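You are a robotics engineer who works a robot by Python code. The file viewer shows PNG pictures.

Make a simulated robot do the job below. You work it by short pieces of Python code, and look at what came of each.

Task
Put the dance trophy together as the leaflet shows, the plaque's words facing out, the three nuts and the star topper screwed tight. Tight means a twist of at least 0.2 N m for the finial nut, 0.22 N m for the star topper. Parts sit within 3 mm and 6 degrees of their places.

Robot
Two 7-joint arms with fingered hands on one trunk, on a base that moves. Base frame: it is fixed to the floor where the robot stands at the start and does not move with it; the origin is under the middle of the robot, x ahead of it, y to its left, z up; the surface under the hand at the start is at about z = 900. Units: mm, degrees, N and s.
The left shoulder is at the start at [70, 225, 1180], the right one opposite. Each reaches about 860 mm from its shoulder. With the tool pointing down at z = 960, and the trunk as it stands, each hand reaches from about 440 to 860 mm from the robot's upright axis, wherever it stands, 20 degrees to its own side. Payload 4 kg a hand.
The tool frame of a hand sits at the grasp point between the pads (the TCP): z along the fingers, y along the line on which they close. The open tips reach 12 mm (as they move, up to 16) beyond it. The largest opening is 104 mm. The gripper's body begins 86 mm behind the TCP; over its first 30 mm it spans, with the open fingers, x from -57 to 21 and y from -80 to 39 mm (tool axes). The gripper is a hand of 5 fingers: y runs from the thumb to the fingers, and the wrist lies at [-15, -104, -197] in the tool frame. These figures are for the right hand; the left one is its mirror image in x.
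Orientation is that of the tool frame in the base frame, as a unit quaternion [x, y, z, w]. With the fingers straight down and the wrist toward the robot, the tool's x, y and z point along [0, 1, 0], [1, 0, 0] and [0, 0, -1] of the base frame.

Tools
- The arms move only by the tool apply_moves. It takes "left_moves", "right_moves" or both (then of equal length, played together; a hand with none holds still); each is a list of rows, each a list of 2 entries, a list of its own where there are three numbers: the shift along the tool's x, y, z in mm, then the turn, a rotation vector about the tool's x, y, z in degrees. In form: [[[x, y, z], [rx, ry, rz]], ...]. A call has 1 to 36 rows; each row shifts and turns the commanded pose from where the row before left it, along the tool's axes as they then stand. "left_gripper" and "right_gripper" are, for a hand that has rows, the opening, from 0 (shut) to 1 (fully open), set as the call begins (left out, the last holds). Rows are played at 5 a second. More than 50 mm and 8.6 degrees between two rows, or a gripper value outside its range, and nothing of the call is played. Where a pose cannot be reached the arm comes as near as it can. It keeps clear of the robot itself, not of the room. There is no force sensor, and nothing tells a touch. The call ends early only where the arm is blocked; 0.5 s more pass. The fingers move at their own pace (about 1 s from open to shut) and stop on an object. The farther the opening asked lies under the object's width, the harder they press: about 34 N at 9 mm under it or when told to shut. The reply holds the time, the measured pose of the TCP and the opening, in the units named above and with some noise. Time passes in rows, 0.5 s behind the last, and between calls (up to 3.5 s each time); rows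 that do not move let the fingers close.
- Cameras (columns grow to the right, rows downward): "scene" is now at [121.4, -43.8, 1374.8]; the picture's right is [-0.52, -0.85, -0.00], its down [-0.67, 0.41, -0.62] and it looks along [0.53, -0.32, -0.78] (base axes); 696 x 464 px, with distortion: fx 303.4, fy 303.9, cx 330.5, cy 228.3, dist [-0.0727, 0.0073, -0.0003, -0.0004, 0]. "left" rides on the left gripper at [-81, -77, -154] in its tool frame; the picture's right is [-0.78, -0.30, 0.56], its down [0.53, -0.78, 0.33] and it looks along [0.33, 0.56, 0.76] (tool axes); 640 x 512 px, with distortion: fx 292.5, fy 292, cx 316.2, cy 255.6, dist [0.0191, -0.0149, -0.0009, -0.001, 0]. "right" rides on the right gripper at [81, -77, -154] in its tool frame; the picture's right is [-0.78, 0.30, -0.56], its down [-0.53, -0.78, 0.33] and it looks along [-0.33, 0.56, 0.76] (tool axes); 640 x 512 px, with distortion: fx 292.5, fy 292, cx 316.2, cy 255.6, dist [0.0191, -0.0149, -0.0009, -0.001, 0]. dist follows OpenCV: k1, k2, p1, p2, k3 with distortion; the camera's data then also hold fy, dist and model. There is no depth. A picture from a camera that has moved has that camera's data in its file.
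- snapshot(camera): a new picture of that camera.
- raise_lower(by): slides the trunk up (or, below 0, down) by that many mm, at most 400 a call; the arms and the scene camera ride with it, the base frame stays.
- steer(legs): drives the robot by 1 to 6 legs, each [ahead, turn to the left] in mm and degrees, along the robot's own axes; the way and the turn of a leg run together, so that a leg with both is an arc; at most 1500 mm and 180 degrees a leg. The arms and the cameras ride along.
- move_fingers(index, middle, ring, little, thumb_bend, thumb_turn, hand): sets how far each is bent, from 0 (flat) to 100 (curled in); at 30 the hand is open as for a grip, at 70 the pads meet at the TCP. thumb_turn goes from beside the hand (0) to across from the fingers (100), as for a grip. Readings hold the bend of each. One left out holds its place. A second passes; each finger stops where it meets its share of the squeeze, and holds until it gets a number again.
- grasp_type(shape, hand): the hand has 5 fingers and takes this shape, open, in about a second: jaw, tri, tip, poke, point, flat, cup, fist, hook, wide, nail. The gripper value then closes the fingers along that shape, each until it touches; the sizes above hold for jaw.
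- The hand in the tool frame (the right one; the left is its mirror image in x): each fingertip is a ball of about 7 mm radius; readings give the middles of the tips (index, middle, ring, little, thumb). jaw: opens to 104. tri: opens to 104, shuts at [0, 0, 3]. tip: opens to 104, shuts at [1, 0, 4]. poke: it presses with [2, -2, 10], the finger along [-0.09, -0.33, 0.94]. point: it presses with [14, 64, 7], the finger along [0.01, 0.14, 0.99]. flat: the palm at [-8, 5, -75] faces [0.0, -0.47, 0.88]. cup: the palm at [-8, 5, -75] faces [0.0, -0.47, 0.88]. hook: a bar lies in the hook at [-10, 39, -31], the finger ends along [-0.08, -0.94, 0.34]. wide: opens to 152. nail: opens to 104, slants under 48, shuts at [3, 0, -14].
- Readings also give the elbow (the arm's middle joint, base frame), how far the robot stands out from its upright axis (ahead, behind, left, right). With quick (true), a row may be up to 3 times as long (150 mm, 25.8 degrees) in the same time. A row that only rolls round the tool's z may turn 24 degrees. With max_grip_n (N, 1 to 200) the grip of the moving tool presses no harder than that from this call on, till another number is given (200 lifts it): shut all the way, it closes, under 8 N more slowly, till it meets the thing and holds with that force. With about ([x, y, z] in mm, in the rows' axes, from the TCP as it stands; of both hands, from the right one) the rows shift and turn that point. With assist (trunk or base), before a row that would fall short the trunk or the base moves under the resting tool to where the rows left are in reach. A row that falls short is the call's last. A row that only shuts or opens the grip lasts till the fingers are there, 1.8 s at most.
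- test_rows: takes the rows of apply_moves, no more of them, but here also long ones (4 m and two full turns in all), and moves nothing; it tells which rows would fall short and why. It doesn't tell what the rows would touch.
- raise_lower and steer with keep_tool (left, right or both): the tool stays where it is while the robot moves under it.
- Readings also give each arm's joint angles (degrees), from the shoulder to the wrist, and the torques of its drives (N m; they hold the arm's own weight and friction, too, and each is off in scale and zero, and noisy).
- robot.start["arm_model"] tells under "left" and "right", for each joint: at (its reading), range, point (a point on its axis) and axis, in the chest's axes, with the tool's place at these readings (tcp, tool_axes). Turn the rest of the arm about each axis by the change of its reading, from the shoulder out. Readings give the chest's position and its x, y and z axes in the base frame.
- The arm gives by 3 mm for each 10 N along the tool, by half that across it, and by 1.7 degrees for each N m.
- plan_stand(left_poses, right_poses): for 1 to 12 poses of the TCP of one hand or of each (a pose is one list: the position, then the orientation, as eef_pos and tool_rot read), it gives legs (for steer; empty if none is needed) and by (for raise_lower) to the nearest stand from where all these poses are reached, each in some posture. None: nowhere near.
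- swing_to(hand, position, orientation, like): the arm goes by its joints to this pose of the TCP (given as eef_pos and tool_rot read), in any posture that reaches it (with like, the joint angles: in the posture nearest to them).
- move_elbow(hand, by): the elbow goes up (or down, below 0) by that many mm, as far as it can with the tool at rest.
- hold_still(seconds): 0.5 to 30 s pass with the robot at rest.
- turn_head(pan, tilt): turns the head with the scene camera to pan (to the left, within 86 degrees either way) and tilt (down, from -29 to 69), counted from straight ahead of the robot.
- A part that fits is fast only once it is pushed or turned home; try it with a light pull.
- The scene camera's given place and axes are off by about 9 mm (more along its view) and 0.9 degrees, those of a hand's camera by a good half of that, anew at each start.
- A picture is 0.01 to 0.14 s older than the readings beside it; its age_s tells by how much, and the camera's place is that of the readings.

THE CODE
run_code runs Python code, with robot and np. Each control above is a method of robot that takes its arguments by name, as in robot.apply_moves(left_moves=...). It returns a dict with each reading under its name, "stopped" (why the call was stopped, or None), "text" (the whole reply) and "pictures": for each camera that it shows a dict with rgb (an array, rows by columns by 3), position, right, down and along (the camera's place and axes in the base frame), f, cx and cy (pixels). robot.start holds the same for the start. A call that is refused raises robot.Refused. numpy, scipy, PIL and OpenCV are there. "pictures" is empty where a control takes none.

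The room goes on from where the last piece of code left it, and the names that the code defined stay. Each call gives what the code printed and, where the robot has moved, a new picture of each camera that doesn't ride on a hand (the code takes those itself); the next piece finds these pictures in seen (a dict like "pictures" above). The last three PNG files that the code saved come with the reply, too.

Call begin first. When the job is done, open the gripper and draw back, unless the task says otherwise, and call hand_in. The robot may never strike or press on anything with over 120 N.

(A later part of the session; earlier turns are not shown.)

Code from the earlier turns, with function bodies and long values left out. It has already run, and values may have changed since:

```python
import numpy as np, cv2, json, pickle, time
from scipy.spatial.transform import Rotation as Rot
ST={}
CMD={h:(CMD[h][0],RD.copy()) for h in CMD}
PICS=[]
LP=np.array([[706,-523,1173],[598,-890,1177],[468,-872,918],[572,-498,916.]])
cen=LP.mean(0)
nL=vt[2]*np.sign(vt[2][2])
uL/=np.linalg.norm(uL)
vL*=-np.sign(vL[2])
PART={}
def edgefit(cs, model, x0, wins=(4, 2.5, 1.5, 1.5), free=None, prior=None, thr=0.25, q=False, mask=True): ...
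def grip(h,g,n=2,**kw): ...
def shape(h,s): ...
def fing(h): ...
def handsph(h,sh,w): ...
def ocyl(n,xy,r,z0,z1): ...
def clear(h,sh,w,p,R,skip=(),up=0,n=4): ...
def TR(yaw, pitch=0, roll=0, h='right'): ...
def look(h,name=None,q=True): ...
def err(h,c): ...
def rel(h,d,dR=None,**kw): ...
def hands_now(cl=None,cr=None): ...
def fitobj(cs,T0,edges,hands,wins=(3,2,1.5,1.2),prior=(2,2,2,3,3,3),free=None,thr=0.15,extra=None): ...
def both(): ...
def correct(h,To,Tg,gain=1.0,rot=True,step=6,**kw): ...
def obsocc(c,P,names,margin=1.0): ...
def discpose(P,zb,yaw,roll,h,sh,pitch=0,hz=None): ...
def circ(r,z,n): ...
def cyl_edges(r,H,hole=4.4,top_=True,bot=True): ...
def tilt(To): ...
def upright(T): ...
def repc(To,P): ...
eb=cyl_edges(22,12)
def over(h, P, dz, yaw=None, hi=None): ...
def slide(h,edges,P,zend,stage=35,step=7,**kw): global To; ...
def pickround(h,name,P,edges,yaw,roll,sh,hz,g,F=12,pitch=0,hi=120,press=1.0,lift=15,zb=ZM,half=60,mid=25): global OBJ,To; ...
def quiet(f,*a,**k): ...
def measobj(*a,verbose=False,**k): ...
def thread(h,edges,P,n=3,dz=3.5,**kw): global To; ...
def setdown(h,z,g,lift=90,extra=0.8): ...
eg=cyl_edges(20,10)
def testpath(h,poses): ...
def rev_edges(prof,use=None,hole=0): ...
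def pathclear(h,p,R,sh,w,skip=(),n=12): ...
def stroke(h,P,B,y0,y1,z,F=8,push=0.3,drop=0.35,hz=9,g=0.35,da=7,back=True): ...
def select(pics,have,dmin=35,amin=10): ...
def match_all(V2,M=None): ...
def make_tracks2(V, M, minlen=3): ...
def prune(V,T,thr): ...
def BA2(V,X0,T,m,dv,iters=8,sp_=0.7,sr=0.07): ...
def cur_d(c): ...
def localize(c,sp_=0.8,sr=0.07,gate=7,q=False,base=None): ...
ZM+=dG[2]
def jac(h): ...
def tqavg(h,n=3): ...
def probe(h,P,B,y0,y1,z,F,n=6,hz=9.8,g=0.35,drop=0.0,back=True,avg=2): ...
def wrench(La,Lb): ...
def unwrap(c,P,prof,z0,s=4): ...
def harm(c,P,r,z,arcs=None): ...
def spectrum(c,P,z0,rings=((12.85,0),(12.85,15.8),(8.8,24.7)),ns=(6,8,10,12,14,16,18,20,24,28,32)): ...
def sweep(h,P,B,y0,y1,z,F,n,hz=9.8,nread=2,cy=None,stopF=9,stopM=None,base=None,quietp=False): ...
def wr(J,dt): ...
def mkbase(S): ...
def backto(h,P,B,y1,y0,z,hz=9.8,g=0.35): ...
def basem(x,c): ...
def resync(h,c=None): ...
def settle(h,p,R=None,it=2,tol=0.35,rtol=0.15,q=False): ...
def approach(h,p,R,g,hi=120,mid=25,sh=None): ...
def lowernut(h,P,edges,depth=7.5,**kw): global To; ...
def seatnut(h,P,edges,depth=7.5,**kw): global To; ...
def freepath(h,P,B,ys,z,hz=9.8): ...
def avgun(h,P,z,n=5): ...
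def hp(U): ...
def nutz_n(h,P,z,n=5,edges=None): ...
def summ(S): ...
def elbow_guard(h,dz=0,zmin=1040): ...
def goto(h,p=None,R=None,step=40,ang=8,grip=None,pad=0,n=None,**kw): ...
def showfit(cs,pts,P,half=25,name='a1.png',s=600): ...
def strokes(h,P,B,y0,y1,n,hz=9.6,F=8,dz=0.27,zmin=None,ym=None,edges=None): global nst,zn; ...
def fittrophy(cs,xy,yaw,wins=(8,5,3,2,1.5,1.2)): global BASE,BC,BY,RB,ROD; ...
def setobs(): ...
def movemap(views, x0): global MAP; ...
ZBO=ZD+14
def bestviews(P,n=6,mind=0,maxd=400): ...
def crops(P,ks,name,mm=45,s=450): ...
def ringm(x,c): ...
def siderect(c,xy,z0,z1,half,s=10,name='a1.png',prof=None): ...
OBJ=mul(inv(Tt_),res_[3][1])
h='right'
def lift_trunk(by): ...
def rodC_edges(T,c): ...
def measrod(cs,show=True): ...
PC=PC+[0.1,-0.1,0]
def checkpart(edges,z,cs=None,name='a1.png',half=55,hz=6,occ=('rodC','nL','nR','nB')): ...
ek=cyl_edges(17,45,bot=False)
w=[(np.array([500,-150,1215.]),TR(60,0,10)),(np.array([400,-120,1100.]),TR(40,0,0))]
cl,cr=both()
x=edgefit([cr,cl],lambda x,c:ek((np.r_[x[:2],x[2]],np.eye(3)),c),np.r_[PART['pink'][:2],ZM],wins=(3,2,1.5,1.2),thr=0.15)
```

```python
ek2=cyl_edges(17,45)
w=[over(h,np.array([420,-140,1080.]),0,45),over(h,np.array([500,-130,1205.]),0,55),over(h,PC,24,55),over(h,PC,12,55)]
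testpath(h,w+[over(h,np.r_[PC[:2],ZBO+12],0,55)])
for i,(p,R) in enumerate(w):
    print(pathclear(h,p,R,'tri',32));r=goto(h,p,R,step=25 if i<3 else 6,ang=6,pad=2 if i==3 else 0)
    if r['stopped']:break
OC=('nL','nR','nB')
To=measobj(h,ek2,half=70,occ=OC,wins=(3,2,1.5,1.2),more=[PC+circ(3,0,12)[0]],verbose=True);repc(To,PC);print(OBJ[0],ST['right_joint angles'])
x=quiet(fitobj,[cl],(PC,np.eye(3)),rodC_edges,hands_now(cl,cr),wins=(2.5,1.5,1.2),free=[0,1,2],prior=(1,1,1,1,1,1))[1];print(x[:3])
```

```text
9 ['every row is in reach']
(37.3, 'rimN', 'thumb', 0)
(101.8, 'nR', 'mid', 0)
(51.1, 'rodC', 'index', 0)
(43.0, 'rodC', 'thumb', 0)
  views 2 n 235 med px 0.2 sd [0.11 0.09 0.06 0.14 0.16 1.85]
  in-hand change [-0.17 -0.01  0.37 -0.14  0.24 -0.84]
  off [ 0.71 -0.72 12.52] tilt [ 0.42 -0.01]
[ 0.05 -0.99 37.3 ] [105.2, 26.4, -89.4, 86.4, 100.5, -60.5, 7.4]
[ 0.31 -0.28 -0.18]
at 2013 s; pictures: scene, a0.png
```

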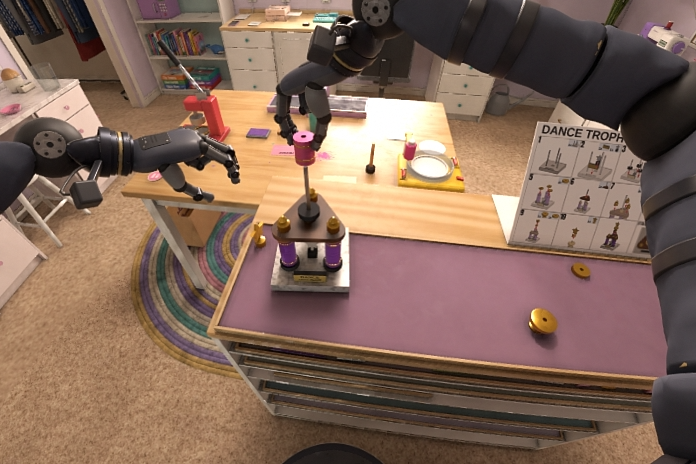

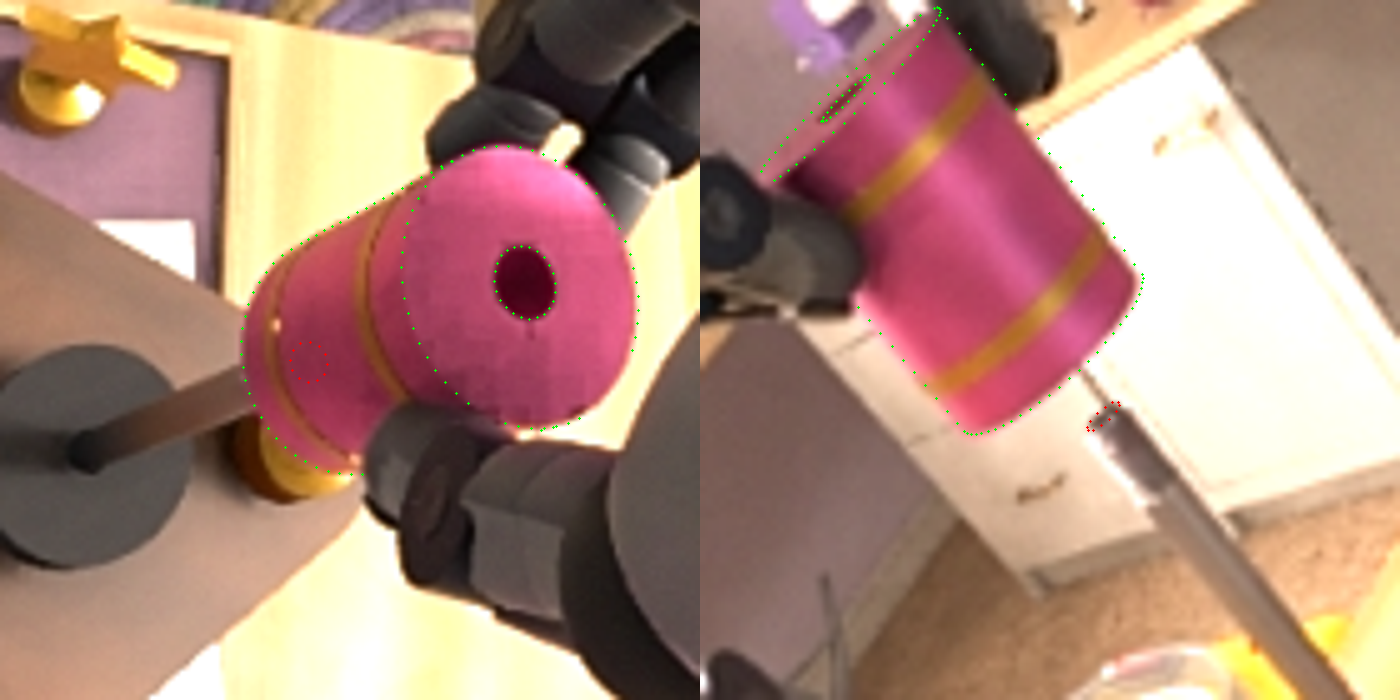

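```python
PC=PC+[0.1,-0.1,0]
ok=thread(h,ek2,PC,half=70,occ=OC);print(ok);fing(h)
if ok:
    OC=('rodC','nL','nR','nB')
    ok=slide(h,ek,PC,ZBO+12,stage=25,step=5,half=70,occ=OC);print(ok,ST['right_elbow']);fing(h)
```

```text
off [-0.48  0.42  5.71] tilt [0.03 0.17]
  off [-0.19  0.33  2.19] tilt [0.02 0.03]
  off [-0.95 -0.12 -1.93] tilt [1.94 0.53]
    [ 0.67 -0.77 -0.87]
  off [-1.12  0.36 -5.15] tilt [1.78 0.22]
    [-0.28 -0.43 -0.42]
  off [-0.26  0.03 -8.69] tilt [2.2  0.37]
    [ 0.26 -0.47 -0.21]
True
tri w 23.6 [62.0, 63.0, 100.0, 100.0, 61.0, 100.0] [[9.0, 17.6, 3.7], [-9.4, 17.2, 2.8], [-24.7, -4.6, -65.4], [-36.6, -5.2, -71.0], [0.0, -18.5, 1.4]]
  off [-0.69  0.32 69.08] tilt [1.01 1.12]
   (array([ 0.3 , -0.91,  1.06]), array([ 0.04,  0.08, -0.2 ])) [(10.5, 'rodC', 'thumb', 0), (86.6, 'nR', 'thumb', 0)]
  off [-0.89  0.28 43.71] tilt [1.25 1.17]
   (array([ 0.32, -0.51,  0.1 ]), array([ 0.09,  0.14, -0.14])) [(10.2, 'rodC', 'thumb', 0), (61.7, 'nR', 'thumb', 0)]
  off [-1.31  0.64 19.02] tilt [2.04 0.63]
   (array([ 0.19, -0.33,  0.33]), array([ 0.08,  0.09, -0.15])) [(9.9, 'rodC', 'thumb', 0), (39.1, 'nR', 'thumb', 0)]
  off [-0.94  0.12  2.98] tilt [2.22 0.38]
   (array([-0.25, -0.68,  1.18]), array([ 0.08,  0.09, -0.15])) [(10.4, 'rodC', 'thumb', 0), (26.1, 'nR', 'thumb', 0)]
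True [373.5, -361.1, 1323.7]
tri w 21.7 [63.0, 64.0, 100.0, 100.0, 61.0, 100.0] [[10.3, 15.7, 3.2], [-8.8, 15.0, 2.5], [-24.7, -4.6, -65.4], [-36.6, -5.2, -71.0], [-0.5, -18.1, 2.3]]
at 2023 s; pictures: scene, a0.png
```

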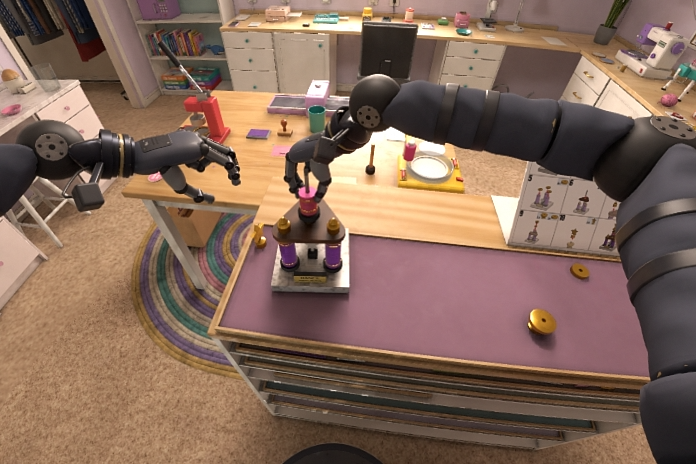

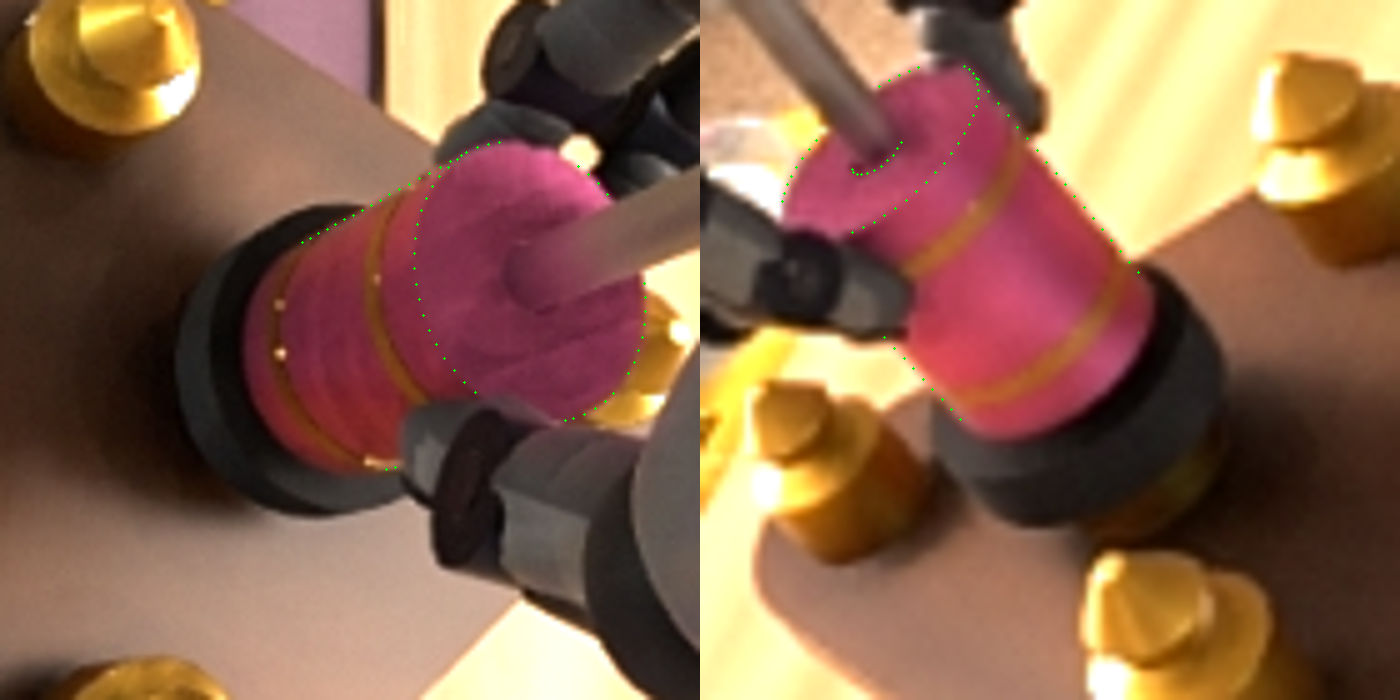

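```python
setdown(h,ZBO+12,0.46,lift=105,extra=0.5)
cl,cr=both();T_=checkpart(ek,ZBO+12,hz=22,half=60,name='a2.png');ocyl('pC',PC,17,ZBO+12,ZBO+57)
resync(h,cr)
print(PART['g4'])
for y in (-90,-75,-60,-45,-30,0): print(y,clear(h,'tri',59,*discpose(PART['g4'],ZM,y,0,h,'tri',-1,8),skip=('g4','mat'),n=2,up=100))
print(clear(h,'tri',59,*discpose(PC,ZBO+57,55,0,h,'tri',-1,8),skip=('pC',),n=2,up=100))
```

```text
tri w 47.7 [52.0, 52.0, 95.0, 96.0, 51.0, 100.0] [[9.1, 31.4, 2.7], [-8.9, 30.8, 4.7], [-25.8, -6.9, -55.0], [-36.6, -7.8, -62.0], [-0.5, -32.5, 2.8]]
  views 2 n 189 med px 0.19 sd [0.22 0.18 0.12 0.25 0.3  4.  ]
part off [0.41 0.13 0.12 0.12 0.04 0.01]
resync right (array([ 1.2 , -0.71, -1.01]), array([ 0.09,  0.06, -0.18]))
[ 483.58 -636.51  917.57]
-90 [(-23.3, 'leaflet', 'cam', 90), (16.3, 'rimF', 'index', 0)]
-75 [(4.3, 'leaflet', 'cam', 90), (7.2, 'rimF', 'index', 0)]
-60 [(1.0, 'rimF', 'index', 0), (17.0, 'leaflet', 'index', 0)]
-45 [(-2.8, 'rimF', 'index', 0), (11.4, 'leaflet', 'index', 100)]
-30 [(-4.4, 'rimF', 'index', 0), (8.9, 'leaflet', 'index', 100)]
0 [(-5.2, 'rimF', 'mid', 0), (3.5, 'leaflet', 'mid', 100)]
[(13.5, 'rodC', 'ring', 0), (35.0, 'nR', 'thumb', 0)]
at 2029 s; pictures: scene, a2.png
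```

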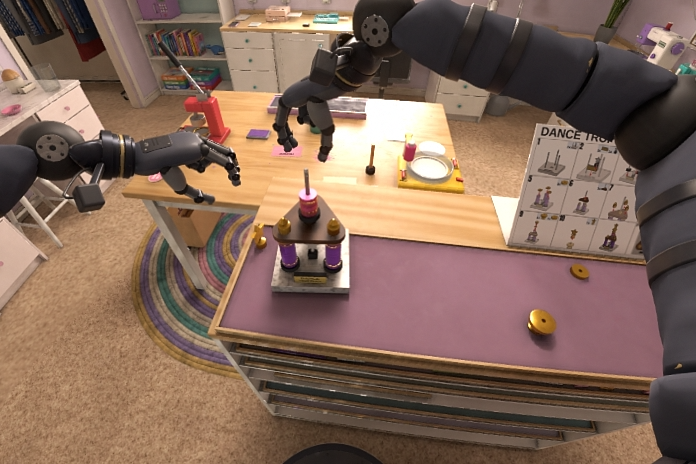

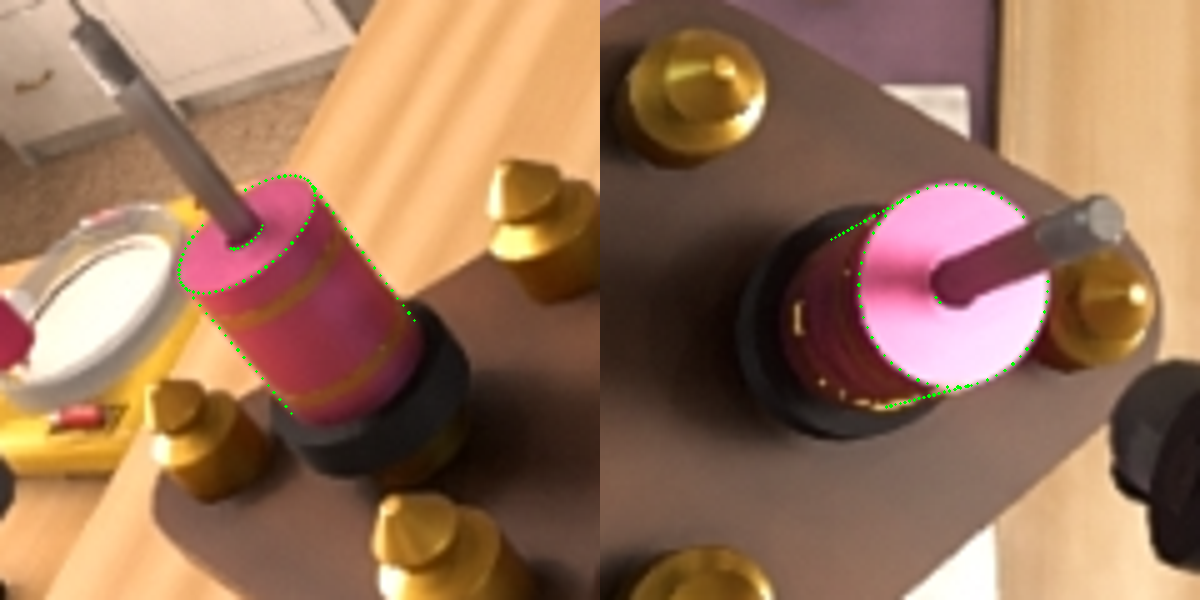

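```python
print(LP,cen,nL if 'nL' in globals() and isinstance(nL,np.ndarray) else None,uL,vL)
nn=np.cross(uL,vL);nn*=-np.sign(nn[0])
def leafdist(h,sh,w,p,R,up=0):
    o=[]
    for k,S in handsph(h,sh,w).items():
        W=S[:,:3]@R.T+p;o.append((float(((W-cen)@nn-S[:,3]).min().round(1)),k))
    return min(o)
for y in (-100,-90,-80,-70,50,60,70,80,90):
    p,R=discpose(PART['g4'],ZM,y,0,h,'tri',-1,8)
    print(y,leafdist(h,'tri',59,p,R),clear(h,'tri',59,p,R,skip=('g4','mat','leaflet'),n=2,up=100))
for y in (-80,65,75):
    p,R=discpose(PART['g4'],ZM,y,0,h,'tri',-1,8)
    testpath(h,[(np.array([480,-400,1200.]),TR(40 if y>0 else -20,0,0)),(p+[-30,0,100],R),(p,R)])
```

```text
[[ 706. -523. 1173.]
 [ 598. -890. 1177.]
 [ 468. -872.  918.]
 [ 572. -498.  916.]] [ 586.   -695.75 1046.  ] [-0.85  0.25  0.46] [-0.28 -0.96  0.  ] [-0.44  0.13 -0.89]
-100 (23.6, 'index') [(23.3, 'rimF', 'index', 0), (150.5, 'cup', 'wrist', 0)]
-90 (17.9, 'index') [(16.3, 'rimF', 'index', 0), (146.4, 'cup', 'wrist', 0)]
-80 (12.1, 'index') [(10.0, 'rimF', 'index', 0), (144.0, 'cup', 'wrist', 0)]
-70 (7.1, 'index') [(4.7, 'rimF', 'index', 0), (143.4, 'cup', 'wrist', 0)]
50 (13.0, 'mid') [(6.5, 'rimF', 'mid', 0), (165.2, 'cup', 'index', 0)]
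60 (15.6, 'little') [(12.7, 'rimF', 'mid', 0), (157.4, 'cup', 'index', 0)]
70 (17.8, 'little') [(19.8, 'rimF', 'mid', 0), (150.4, 'cup', 'index', 0)]
80 (21.3, 'little') [(27.5, 'rimF', 'mid', 0), (144.5, 'cup', 'index', 0)]
90 (25.8, 'little') [(27.8, 'rimF', 'thumb', 0), (140.0, 'cup', 'index', 0)]
12 ['every row is in reach']
10 ['right hand would fall short: row 10 (row 10: the arm is stretched; short by 53.0 mm and 0.0 degrees; the last pose is in reach with the trunk moved by -150.0 mm; with assist the robot looks for a place from which the rows are in reach)']
10 ['right hand would fall short: row 9, 10 (row 9: the arm is stretched; short by 34.0 mm and 0.0 degrees; no clear posture reaches the last pose from here; it does with the base 100.0 mm ahead and 0.0 to the left and the trunk moved by -150.0; it does with the to']
at 2029 s; pictures: scene
```

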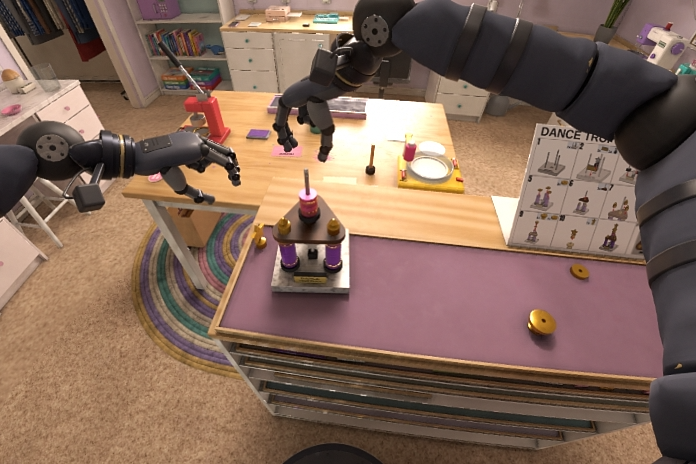

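```python
p,R=discpose(PART['g4'],ZM,-92,0,h,'tri',-1,8)
w=[(np.array([510,-150,1220.]),TR(35,0,0)),(np.array([460,-400,1150.]),TR(-25,0,0)),(p+[-40,20,100],R)]
testpath(h,w+[(p,R)])
vs=[]
for i,(p_,R_) in enumerate(w):
    p0_,Ra=CMD[h];rr=Rot.from_matrix(Ra.T@R_).as_rotvec()
    print(pathclear(h,p_,R_,'tri',59,skip=('leaflet',)),min(leafdist(h,'tri',59,p0_+(p_-p0_)*t,Ra@Rot.from_rotvec(rr*t).as_matrix()) for t in np.linspace(0,1,10)) if i==2 else '')
    r=goto(h,p_,R_,step=28,ang=7,pad=2 if i else 0,grip=0.5 if i==1 else None)
    if r['stopped']:break
    if i: vs.append(look(h,q=False))
x=edgefit(vs,lambda x,c:eg((np.r_[x[:2],x[2]],np.eye(3)),c),np.r_[PART['g4'][:2],ZM],wins=(3,2,1.5,1.2),thr=0.15);print(x,ST['right_elbow'],ST['right_joint angles'])
showfit(vs,[eg((x,np.eye(3)),c)[0][eg((x,np.eye(3)),c)[2]] for c in vs],x,half=50)
```

```text
13 ['every row is in reach']
(27.1, 'rodC', 'index', 0) 
(121.5, 'rodC', 'index', 0) 
loc right inl 88 / 123 d [-0.21  1.2   0.19 -0.02 -0.14 -0.02] sd [0.17 0.16 0.21]
(91.1, 'g4', 'index', 0) (103.9, 'index')
loc right inl 33 / 86 d [-0.2  -0.28  0.11 -0.02 -0.01  0.02] sd [0.24 0.22 0.17]
  views 1 n 114 med px 0.1 [ 483.37 -634.69  907.2 ] [133.6, -548.2, 1300.5] [88.5, 82.2, -104.3, 92.3, 53.9, -84.3, 108.9]
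at 2036 s; pictures: scene, a1.png
```

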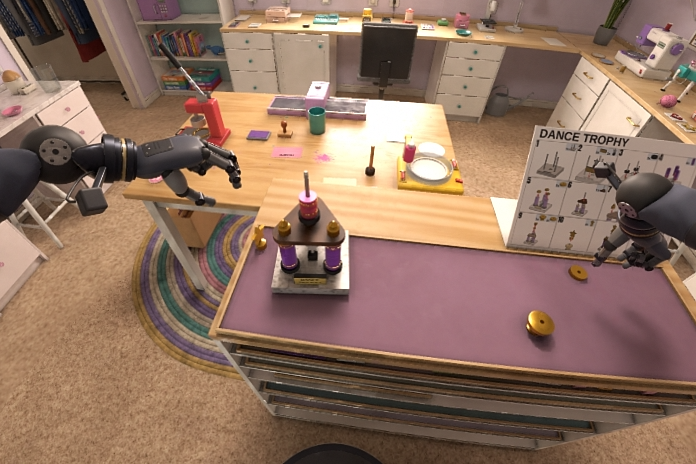

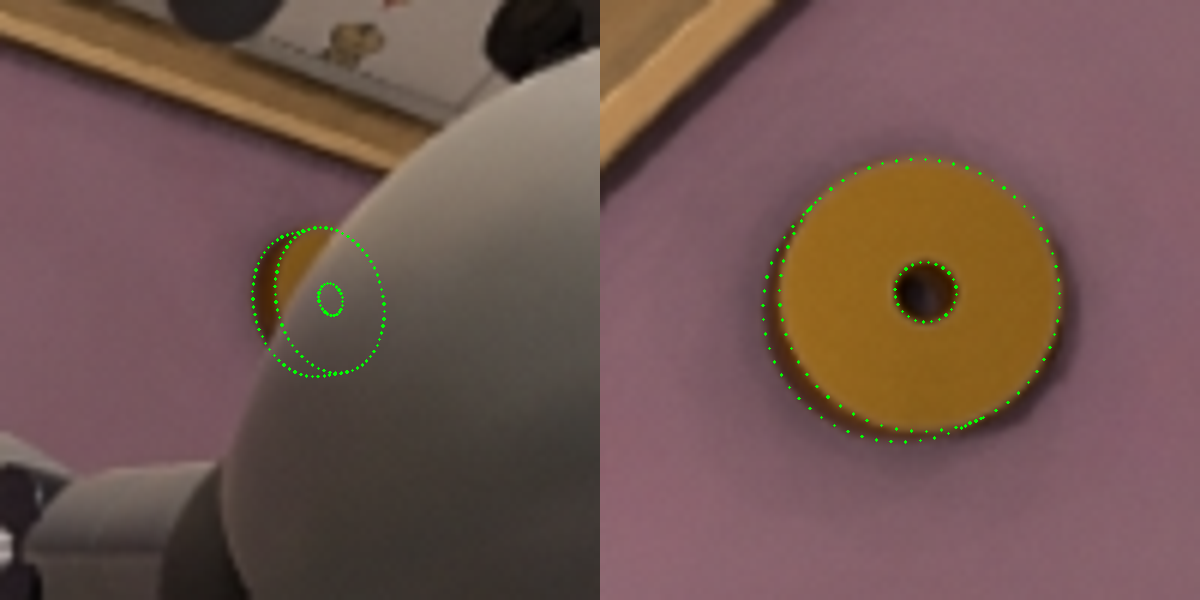

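```python
x=edgefit(vs[1:],lambda x,c:eg((np.r_[x[:2],ZM],np.eye(3)),c),x[:2],wins=(2,1.5,1.2),thr=0.15);print(x)
PART['g4']=np.r_[x[:2],917.8]
pickround('right','g4',PART['g4'],eg,-92,0,'tri',8,0.5,F=10,pitch=-1,hi=60);print(ST['right_elbow'],ST['right_joint angles'])
```

```text
views 1 n 113 med px 0.1 [ 483.46 -634.5 ]
clear [(-26.1, 'leaflet', 'cam', 60), (18.8, 'rimF', 'index', 0), (146.1, 'cup', 'wrist', 0)]
resync right (array([-0.41, -1.03,  0.06]), array([0.07, 0.07, 0.18]))
  settle [-1.6  -1.31  0.34] [-0.01  0.38 -0.18]
  settle [ 0.02 -0.83 -0.68] [-0.06 -0.16  0.4 ]
  last [ 0.38 -0.49 -3.82]
  at [ 0.99 -0.19 -0.13]
tri w 32.5 [57.0, 57.0, 100.0, 100.0, 58.0, 100.0] [[9.3, 24.0, 4.1], [-8.2, 24.2, 4.7], [-25.4, -6.8, -63.4], [-36.0, -8.6, -67.9], [0.0, -22.9, 3.1]]
tri w 31.9 [57.0, 57.0, 100.0, 100.0, 58.0, 100.0] [[8.4, 23.5, 3.6], [-7.6, 23.1, 3.6], [-25.1, -5.0, -65.6], [-35.3, -6.8, -70.9], [0.0, -22.9, 3.1]]
  off [ 0.03 -1.63 13.01] tilt [ 0.19 -1.25]
[-1.29  1.66 13.32]
[194.0, -529.9, 1272.8] [77.7, 70.5, -105.0, 74.0, 55.7, -72.0, 110.6]
at 2043 s; pictures: scene, a0.png
```

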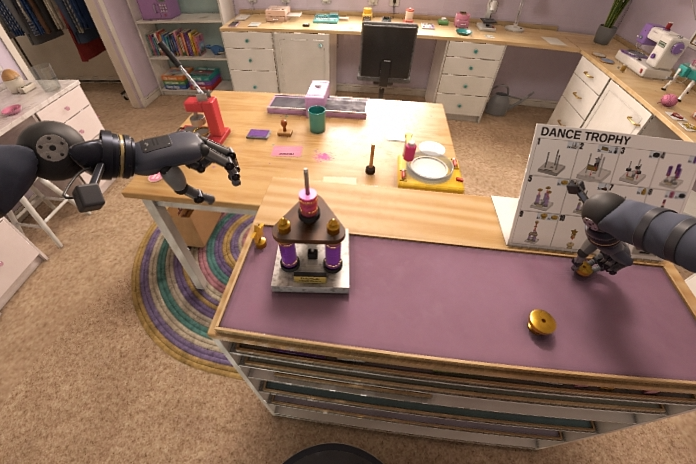

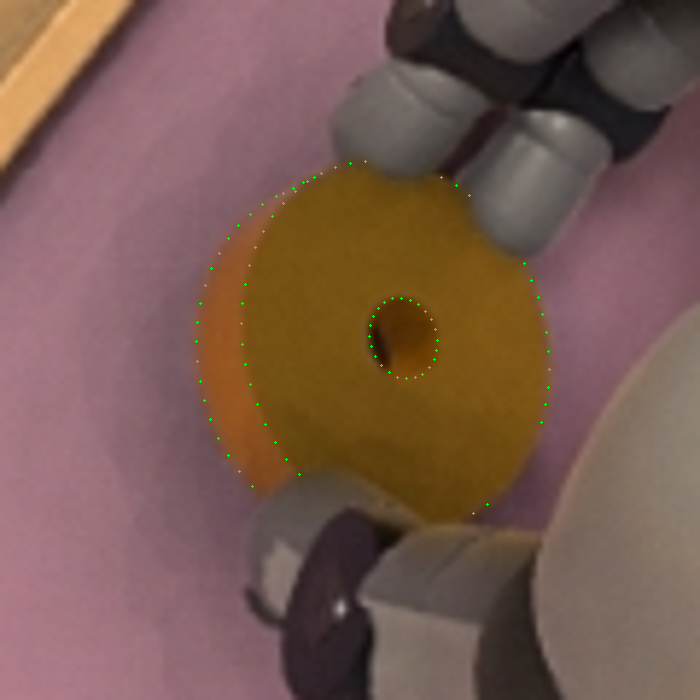

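```python
rel(h,[-25,8,40],step=12)
w=[over(h,np.array([440,-600,1020.]),0,-85),over(h,np.array([460,-400,1140.]),0,-25),over(h,np.array([510,-140,1208.]),0,40),over(h,PC,25,55),over(h,PC,12,55)]
testpath(h,w)
for i,(p,R) in enumerate(w):
    print(pathclear(h,p,R,'tri',40,skip=('leaflet',)));r=goto(h,p,R,step=22 if i<4 else 6,ang=6,pad=2 if i==4 else 0)
    if r['stopped']:break
OC=('nL','nR','nB')
To=measobj(h,eg,half=50,occ=OC,wins=(3,2,1.5,1.2),more=[PC+circ(3,0,12)[0]],verbose=True);repc(To,PC);print(OBJ[0],ST['right_joint angles']);fing(h)
x=quiet(fitobj,[cl],(PC,np.eye(3)),rodC_edges,hands_now(cl,cr),wins=(2.5,1.5,1.2),free=[0,1,2],prior=(1,1,1,1,1,1))[1];print(x[:3])
```

```text
13 ['every row is in reach']
(54.5, 'mat', 'index', 0)
(114.2, 'mat', 'mid', 0)
(119.2, 'rodC', 'index', 0)
(27.6, 'rodC', 'index', 0)
(24.2, 'rodC', 'mid', 0)
  views 2 n 179 med px 0.12 sd [0.09 0.08 0.06 0.27 0.27 4.  ]
  in-hand change [-0.87 -0.85  1.33  2.24  0.07  0.05]
  off [ 1.25  0.02 14.88] tilt [-0.14 -2.04]
[-1.07  0.47 11.99] [94.7, 25.9, -78.3, 89.1, 87.9, -67.2, 9.8]
tri w 32.3 [58.0, 58.0, 100.0, 100.0, 58.0, 100.0] [[9.0, 23.2, 2.6], [-7.1, 22.6, 3.3], [-25.7, -4.5, -64.7], [-35.3, -6.8, -70.9], [-0.3, -24.0, 2.0]]
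[ 0.22 -0.16 -0.23]
at 2056 s; pictures: scene, a0.png
```

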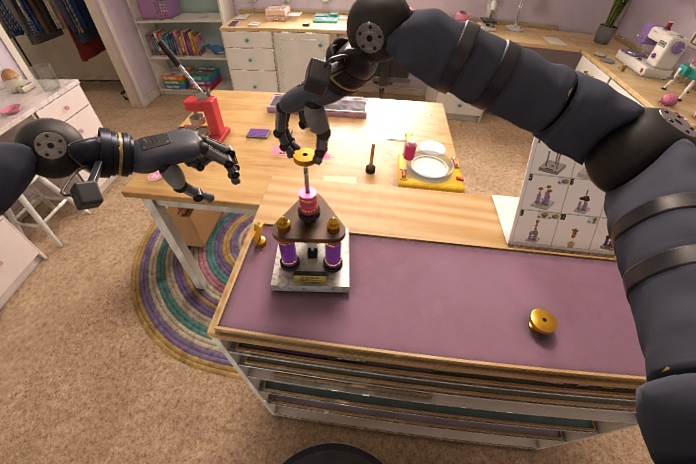

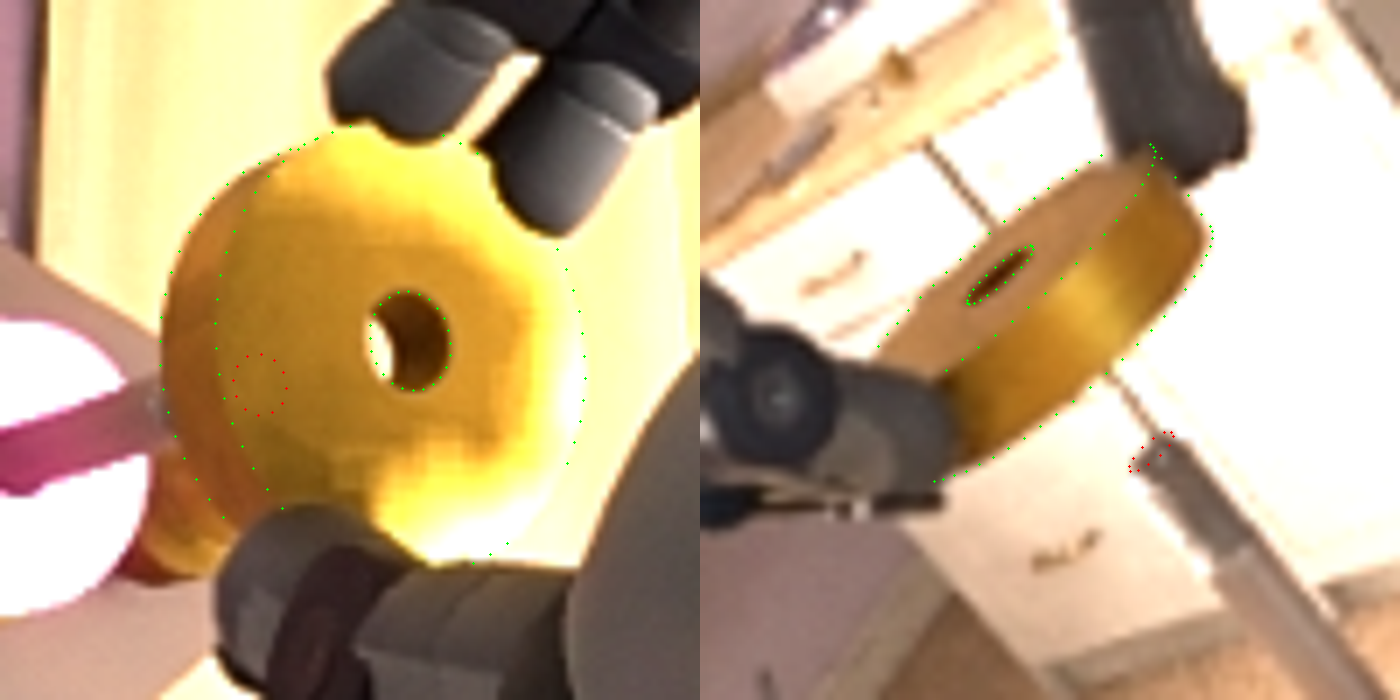

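```python
ok=thread(h,eg,PC,half=50,occ=OC);print(ok);fing(h)
if ok:
    OC=('rodC','nL','nR','nB')
    ok=slide(h,eg,PC,ZBO+57,stage=22,step=5,half=55,occ=OC);print(ok,ST['right_elbow']);fing(h)
```

```text
off [0.67 0.12 4.43] tilt [ 0.19 -0.29]
  off [-0.34  0.91  2.38] tilt [ 0.16 -0.11]
  off [ 0.1  -0.11  1.53] tilt [-0.07 -0.21]
  off [ 0.2  -0.57 -0.91] tilt [ 4.78 -0.6 ]
    [ 0.06 -1.32  0.1 ]
CHECK
False
tri w 29.7 [59.0, 59.0, 100.0, 100.0, 59.0, 100.0] [[8.9, 21.1, 4.0], [-10.1, 21.1, 4.0], [-24.2, -3.8, -66.1], [-35.3, -6.8, -70.9], [0.3, -20.1, 1.5]]
at 2059 s; pictures: scene, a0.png
```

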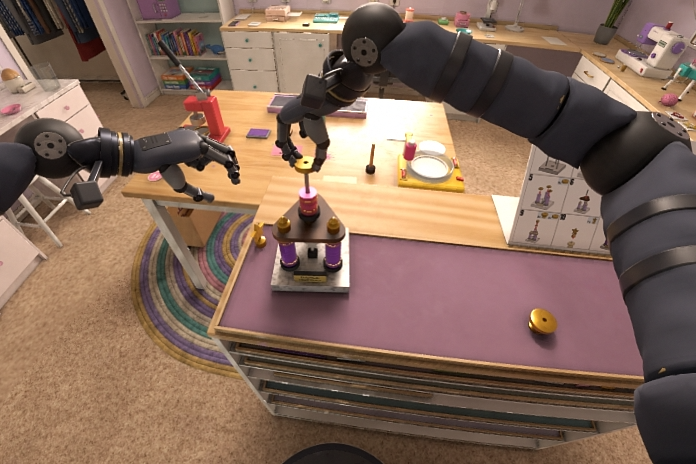

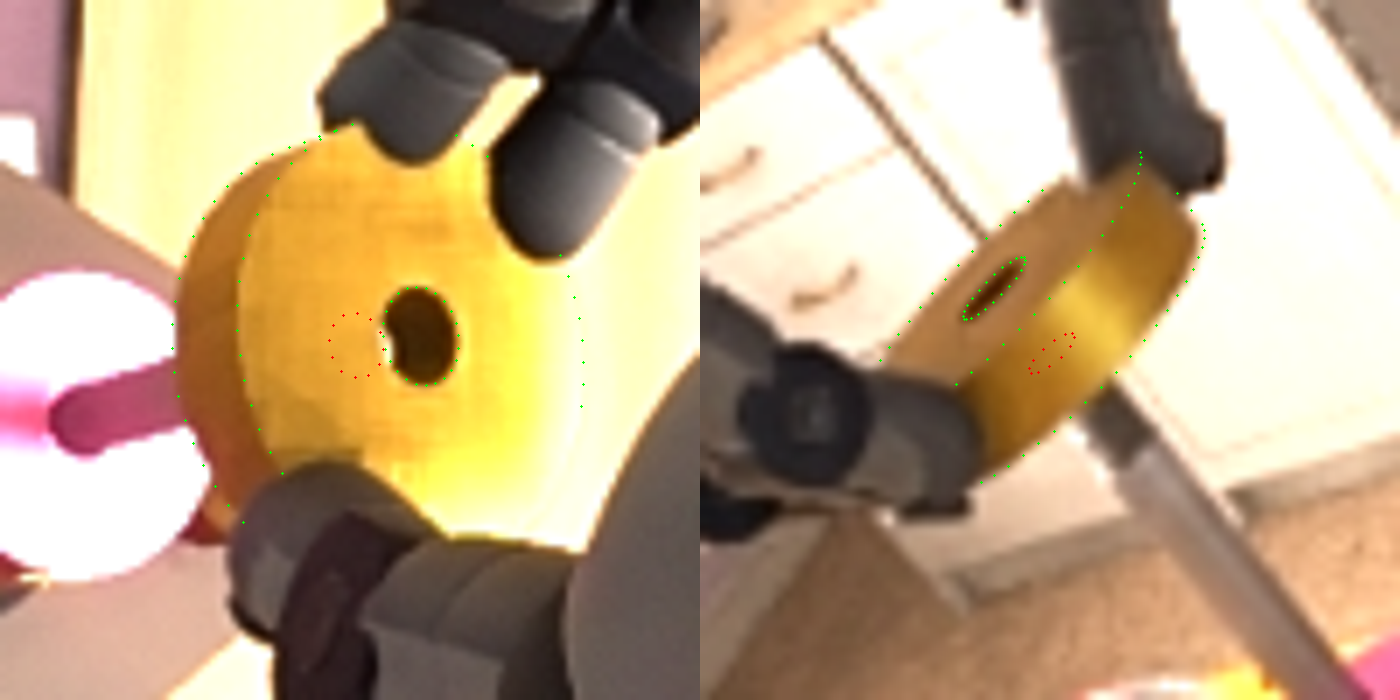

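```python
def nudge(h,edges,P,dz,rotgain=0.6,**kw):
    global To
    dR=Rot.from_rotvec(Rot.from_matrix(upright(To)@To[1].T).as_rotvec()*rotgain).as_matrix()
    off=(To[0]-P);correct(h,To,(To[0]+[-.6*off[0],-.6*off[1],-dz],dR@To[1]),step=1.2)
    To=measobj(h,edges,**kw);repc(To,P);print('   ',err(h,cl if h=='left' else cr)[0],ST[h+'_gripper_width'],OBJ[0])
for i in range(4):
    nudge(h,eg,PC,2.5,rotgain=0.6 if np.abs(tilt(To)).max()>2.5 else 0,half=50,occ=OC,more=[PC+circ(3,0,12)[0]])
    if np.abs(tilt(To)).max()>6 or To[0][2]-PC[2]<-8:break
fing(h)
```

```text
off [-0.82  0.21 -5.18] tilt [ 3.65 -1.23]
    [1.97 0.89 0.44] 28.9 [-0.47  0.84 11.68]
  off [-0.28  0.34 -8.2 ] tilt [ 3.23 -0.43]
    [1.63 1.48 0.12] 28.8 [-0.84  0.71 11.87]
tri w 28.8 [61.0, 59.0, 100.0, 100.0, 59.0, 100.0] [[7.6, 20.3, 4.2], [-7.6, 21.4, 4.6], [-24.2, -3.8, -66.1], [-35.3, -6.8, -70.9], [-1.4, -20.5, 1.2]]
at 2061 s; pictures: scene, a0.png
```

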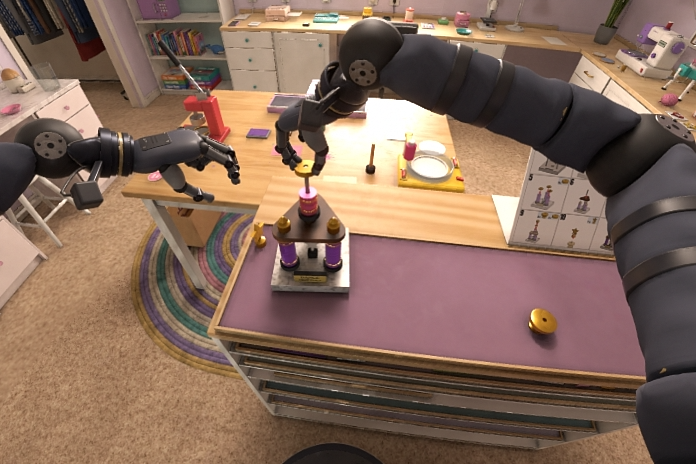

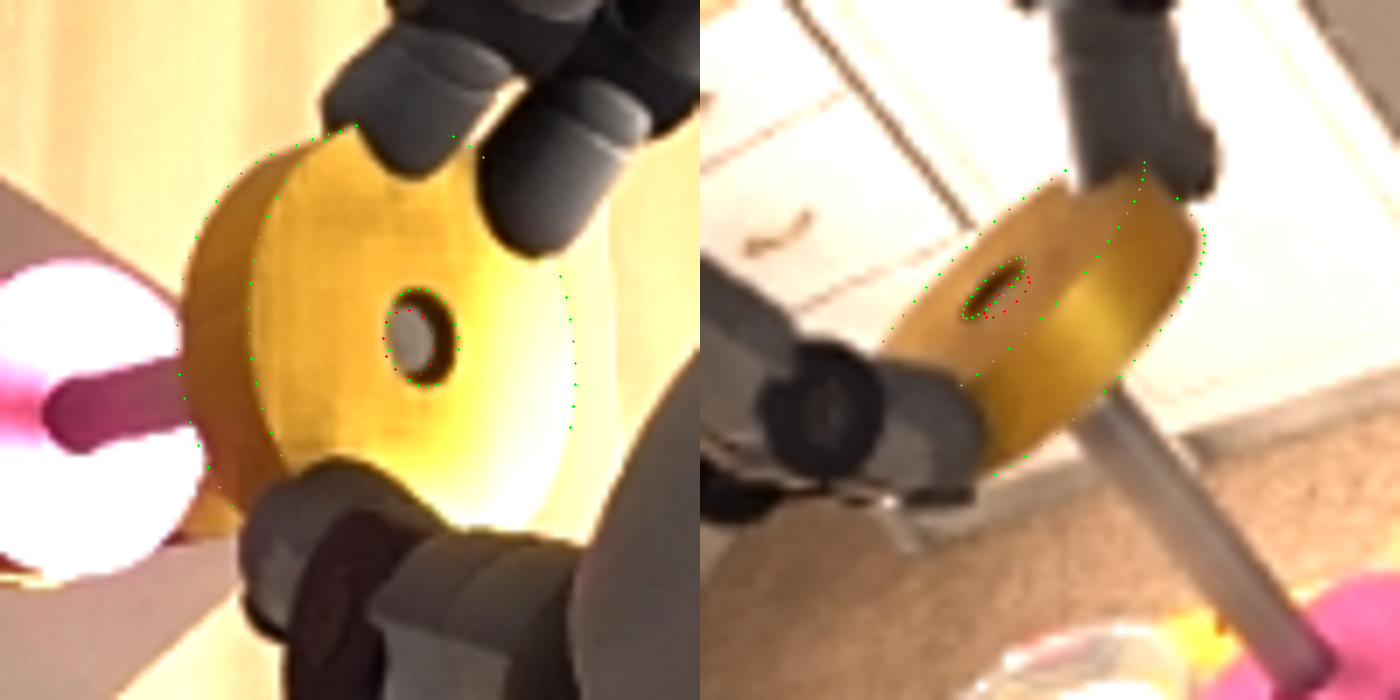

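```python
OC=('rodC','nL','nR','nB');dz=To[0][2]-(ZBO+57)
print(dz,clear(h,'tri',38,cr['tool'][0]-[0,0,dz],cr['tool'][1],skip=('pC',),up=60,n=3))
for st in (8,20,20):
    off=(To[0]-PC)[:2];rel(h,[-.5*off[0],-.5*off[1],-min(st,To[0][2]-ZBO-57-2.5)],step=4,pad=1)
    To=measobj(h,eg,half=55,occ=OC);repc(To,np.r_[PC[:2],ZBO+57]);e=err(h,cr)[0];print('   ',e,ST['right_gripper_width'],OBJ[0])
    if np.abs(tilt(To)).max()>7 or e[2]>3.5:print('CHECK');break
```

```text
50.13031125722682 [(6.6, 'rodC', 'ring', 0), (36.8, 'nR', 'thumb', 0), (43.5, 'nL', 'index', 0)]
  off [ 0.16 -0.3  42.94] tilt [2.21 0.1 ]
    [1.58 1.34 1.51] 26.3 [-1.25  0.64 12.49]
  off [ 0.53 -0.09 22.52] tilt [ 2.31 -0.06]
    [2.07 1.45 1.17] 26.3 [-1.24  0.59 12.58]
  off [0.15 0.17 2.76] tilt [ 2.45 -0.71]
    [2.32 1.59 0.97] 26.3 [-0.95  0.44 12.1 ]
at 2065 s; pictures: scene, a0.png
```

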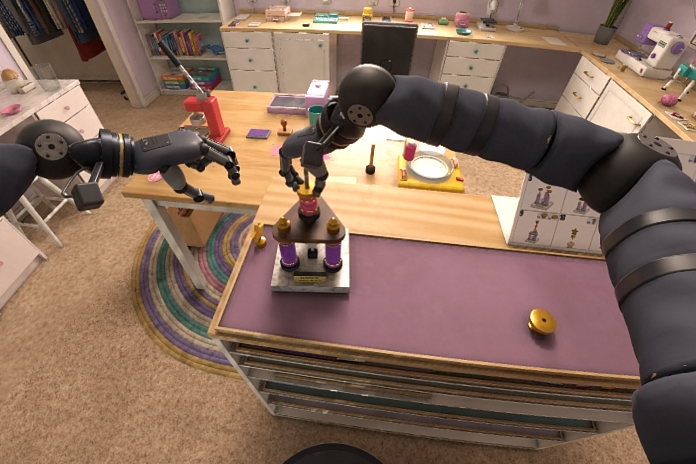

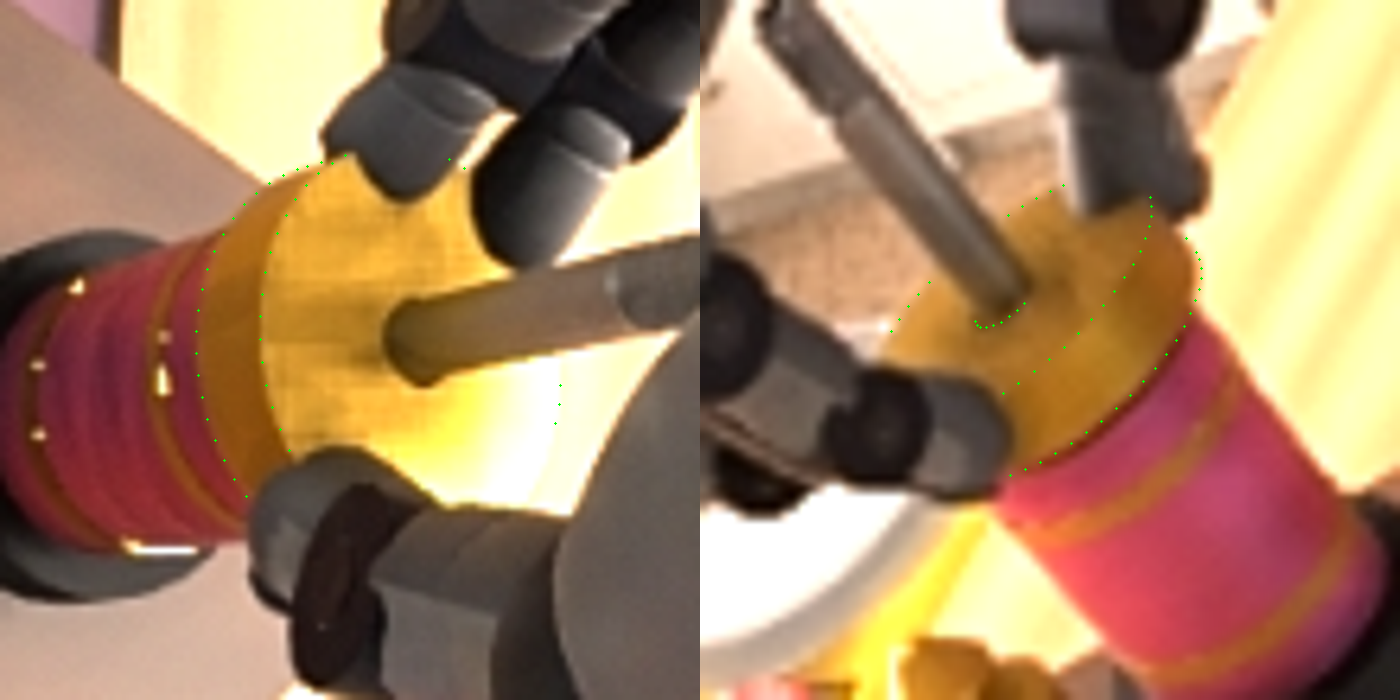

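```python
setdown(h,ZBO+57,0.52,lift=90,extra=0.2)
cl,cr=both();T_=checkpart(eg,ZBO+57,hz=5,half=50,name='a2.png');ocyl('gC',PC,20,ZBO+57,ZBO+67)
resync(h,cr)
for y in (-20,10,40): print(y,clear(h,'tri',75,*discpose(PART['cup'],ZM,y,0,h,'tri',0,27),skip=('cup',),n=2,up=100))
print(clear(h,'tri',75,*discpose(PC,ZBO+67,55,0,h,'tri',0,27),skip=('gC',),n=2,up=100))
p,R=discpose(PART['cup'],ZM,20,0,h,'tri',0,27)
w=[(np.array([500,-150,1210.]),TR(45,0,0)),(p+[20,20,130],R)];testpath(h,w+[(p,R)]);print(pathclear(h,*w[0],'tri',62))
```

```text
tri w 53.5 [49.0, 49.0, 95.0, 96.0, 49.0, 100.0] [[8.6, 33.1, 4.1], [-9.4, 34.4, 4.8], [-24.5, -7.1, -55.2], [-36.1, -7.8, -61.5], [0.4, -35.4, 2.9]]
  views 2 n 182 med px 0.12 sd [0.12 0.1  0.12 0.4  0.38 4.  ]
part off [ 0.58  0.53 -0.19  0.64 -0.11 -0.03]
resync right (array([2.18, 2.1 , 0.24]), array([ 0.19, -0.22, -0.14]))
-20 [(19.1, 'mat', 'index', 0), (39.4, 'rimN', 'thumb', 0)]
10 [(19.1, 'mat', 'index', 0), (42.0, 'rimN', 'thumb', 0)]
40 [(19.1, 'mat', 'index', 0), (54.9, 'rimN', 'thumb', 0)]
[(22.1, 'rodC', 'ring', 0), (39.3, 'pC', 'thumb', 0)]
8 ['every row is in reach']
(27.7, 'rodC', 'index', 0)
at 2070 s; pictures: scene, a2.png
```

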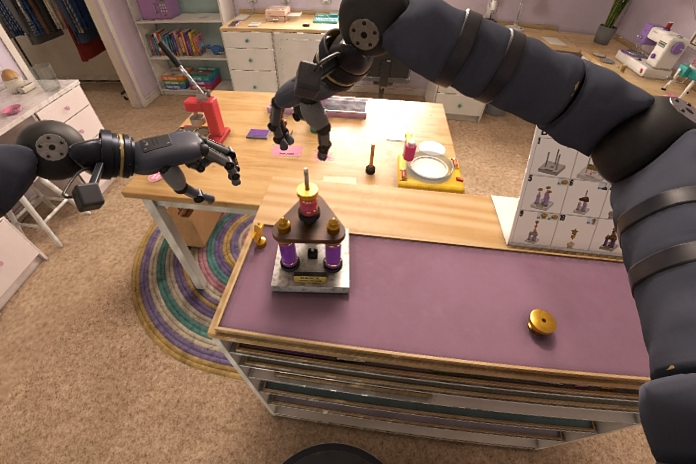

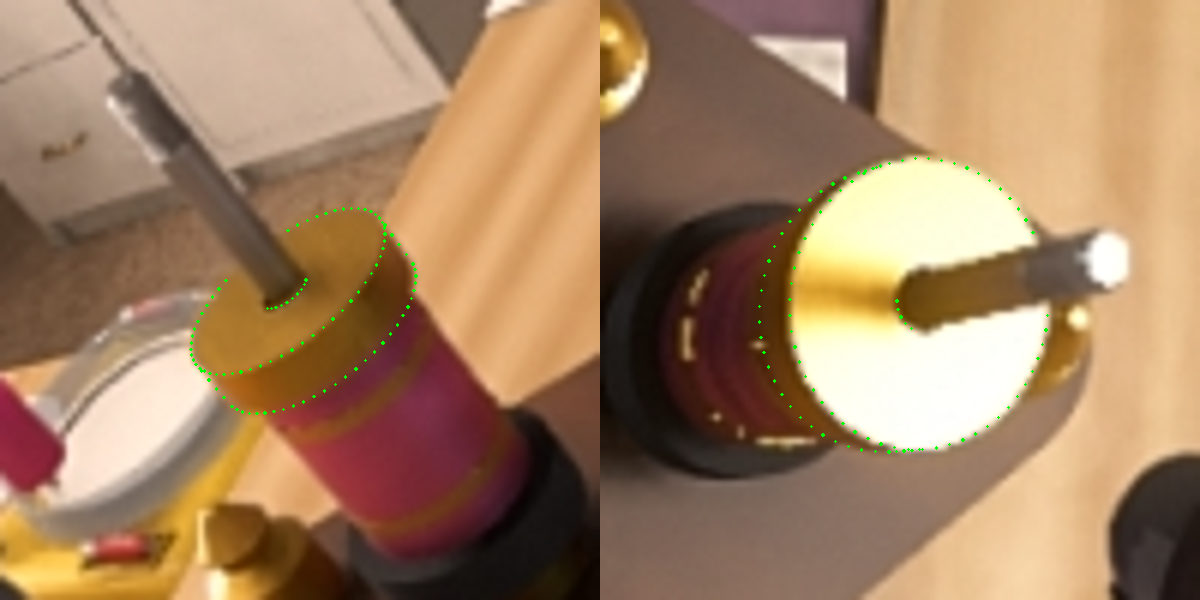

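```python
goto(h,*w[0],step=25);goto(h,*w[1],step=28,ang=7,grip=0.66,pad=2)
cr=look(h,q=False);print(ST['right_elbow'])
def cupm(x,c):
    pr=[(x[3],0),(x[3],x[4]),(7,10),(7,13),(x[5],x[6]),(x[7],x[8]),(9,x[9])]
    return rev_edges(pr,use=(0,1,4,5),hole=4.4)((np.r_[x[:2],ZM],np.eye(3)),c)
x0=np.array([*PART['cup'][:2],ZM,16.2,4.6,26,22.3,26,32.3,34.3]);cs=[PICS[903],PICS[1208],PICS[1207],cr]
xc=edgefit(cs,cupm,x0,wins=(2.5,1.5,1.2),thr=0.15,free=[0,1,3,4,5,6,7,8,9],prior=np.ones(10)*2,mask=False);print(xc)
showfit([cs[1],cs[2],cr],[cupm(xc,c)[0][cupm(xc,c)[2]] for c in (cs[1],cs[2],cr)],np.r_[xc[:2],ZM+22],half=80,s=500)
```

```text
loc right inl 117 / 178 d [-1.56  0.88 -0.18  0.07 -0.02  0.1 ] sd [0.18 0.12 0.11]
[-10.2, -545.0, 1312.9]
  views 4 n 420 med px 0.28 [ 362.68 -452.88  907.83   15.82    4.04   25.3    22.55   25.95   32.29   34.24]
at 2075 s; pictures: scene, a1.png
```

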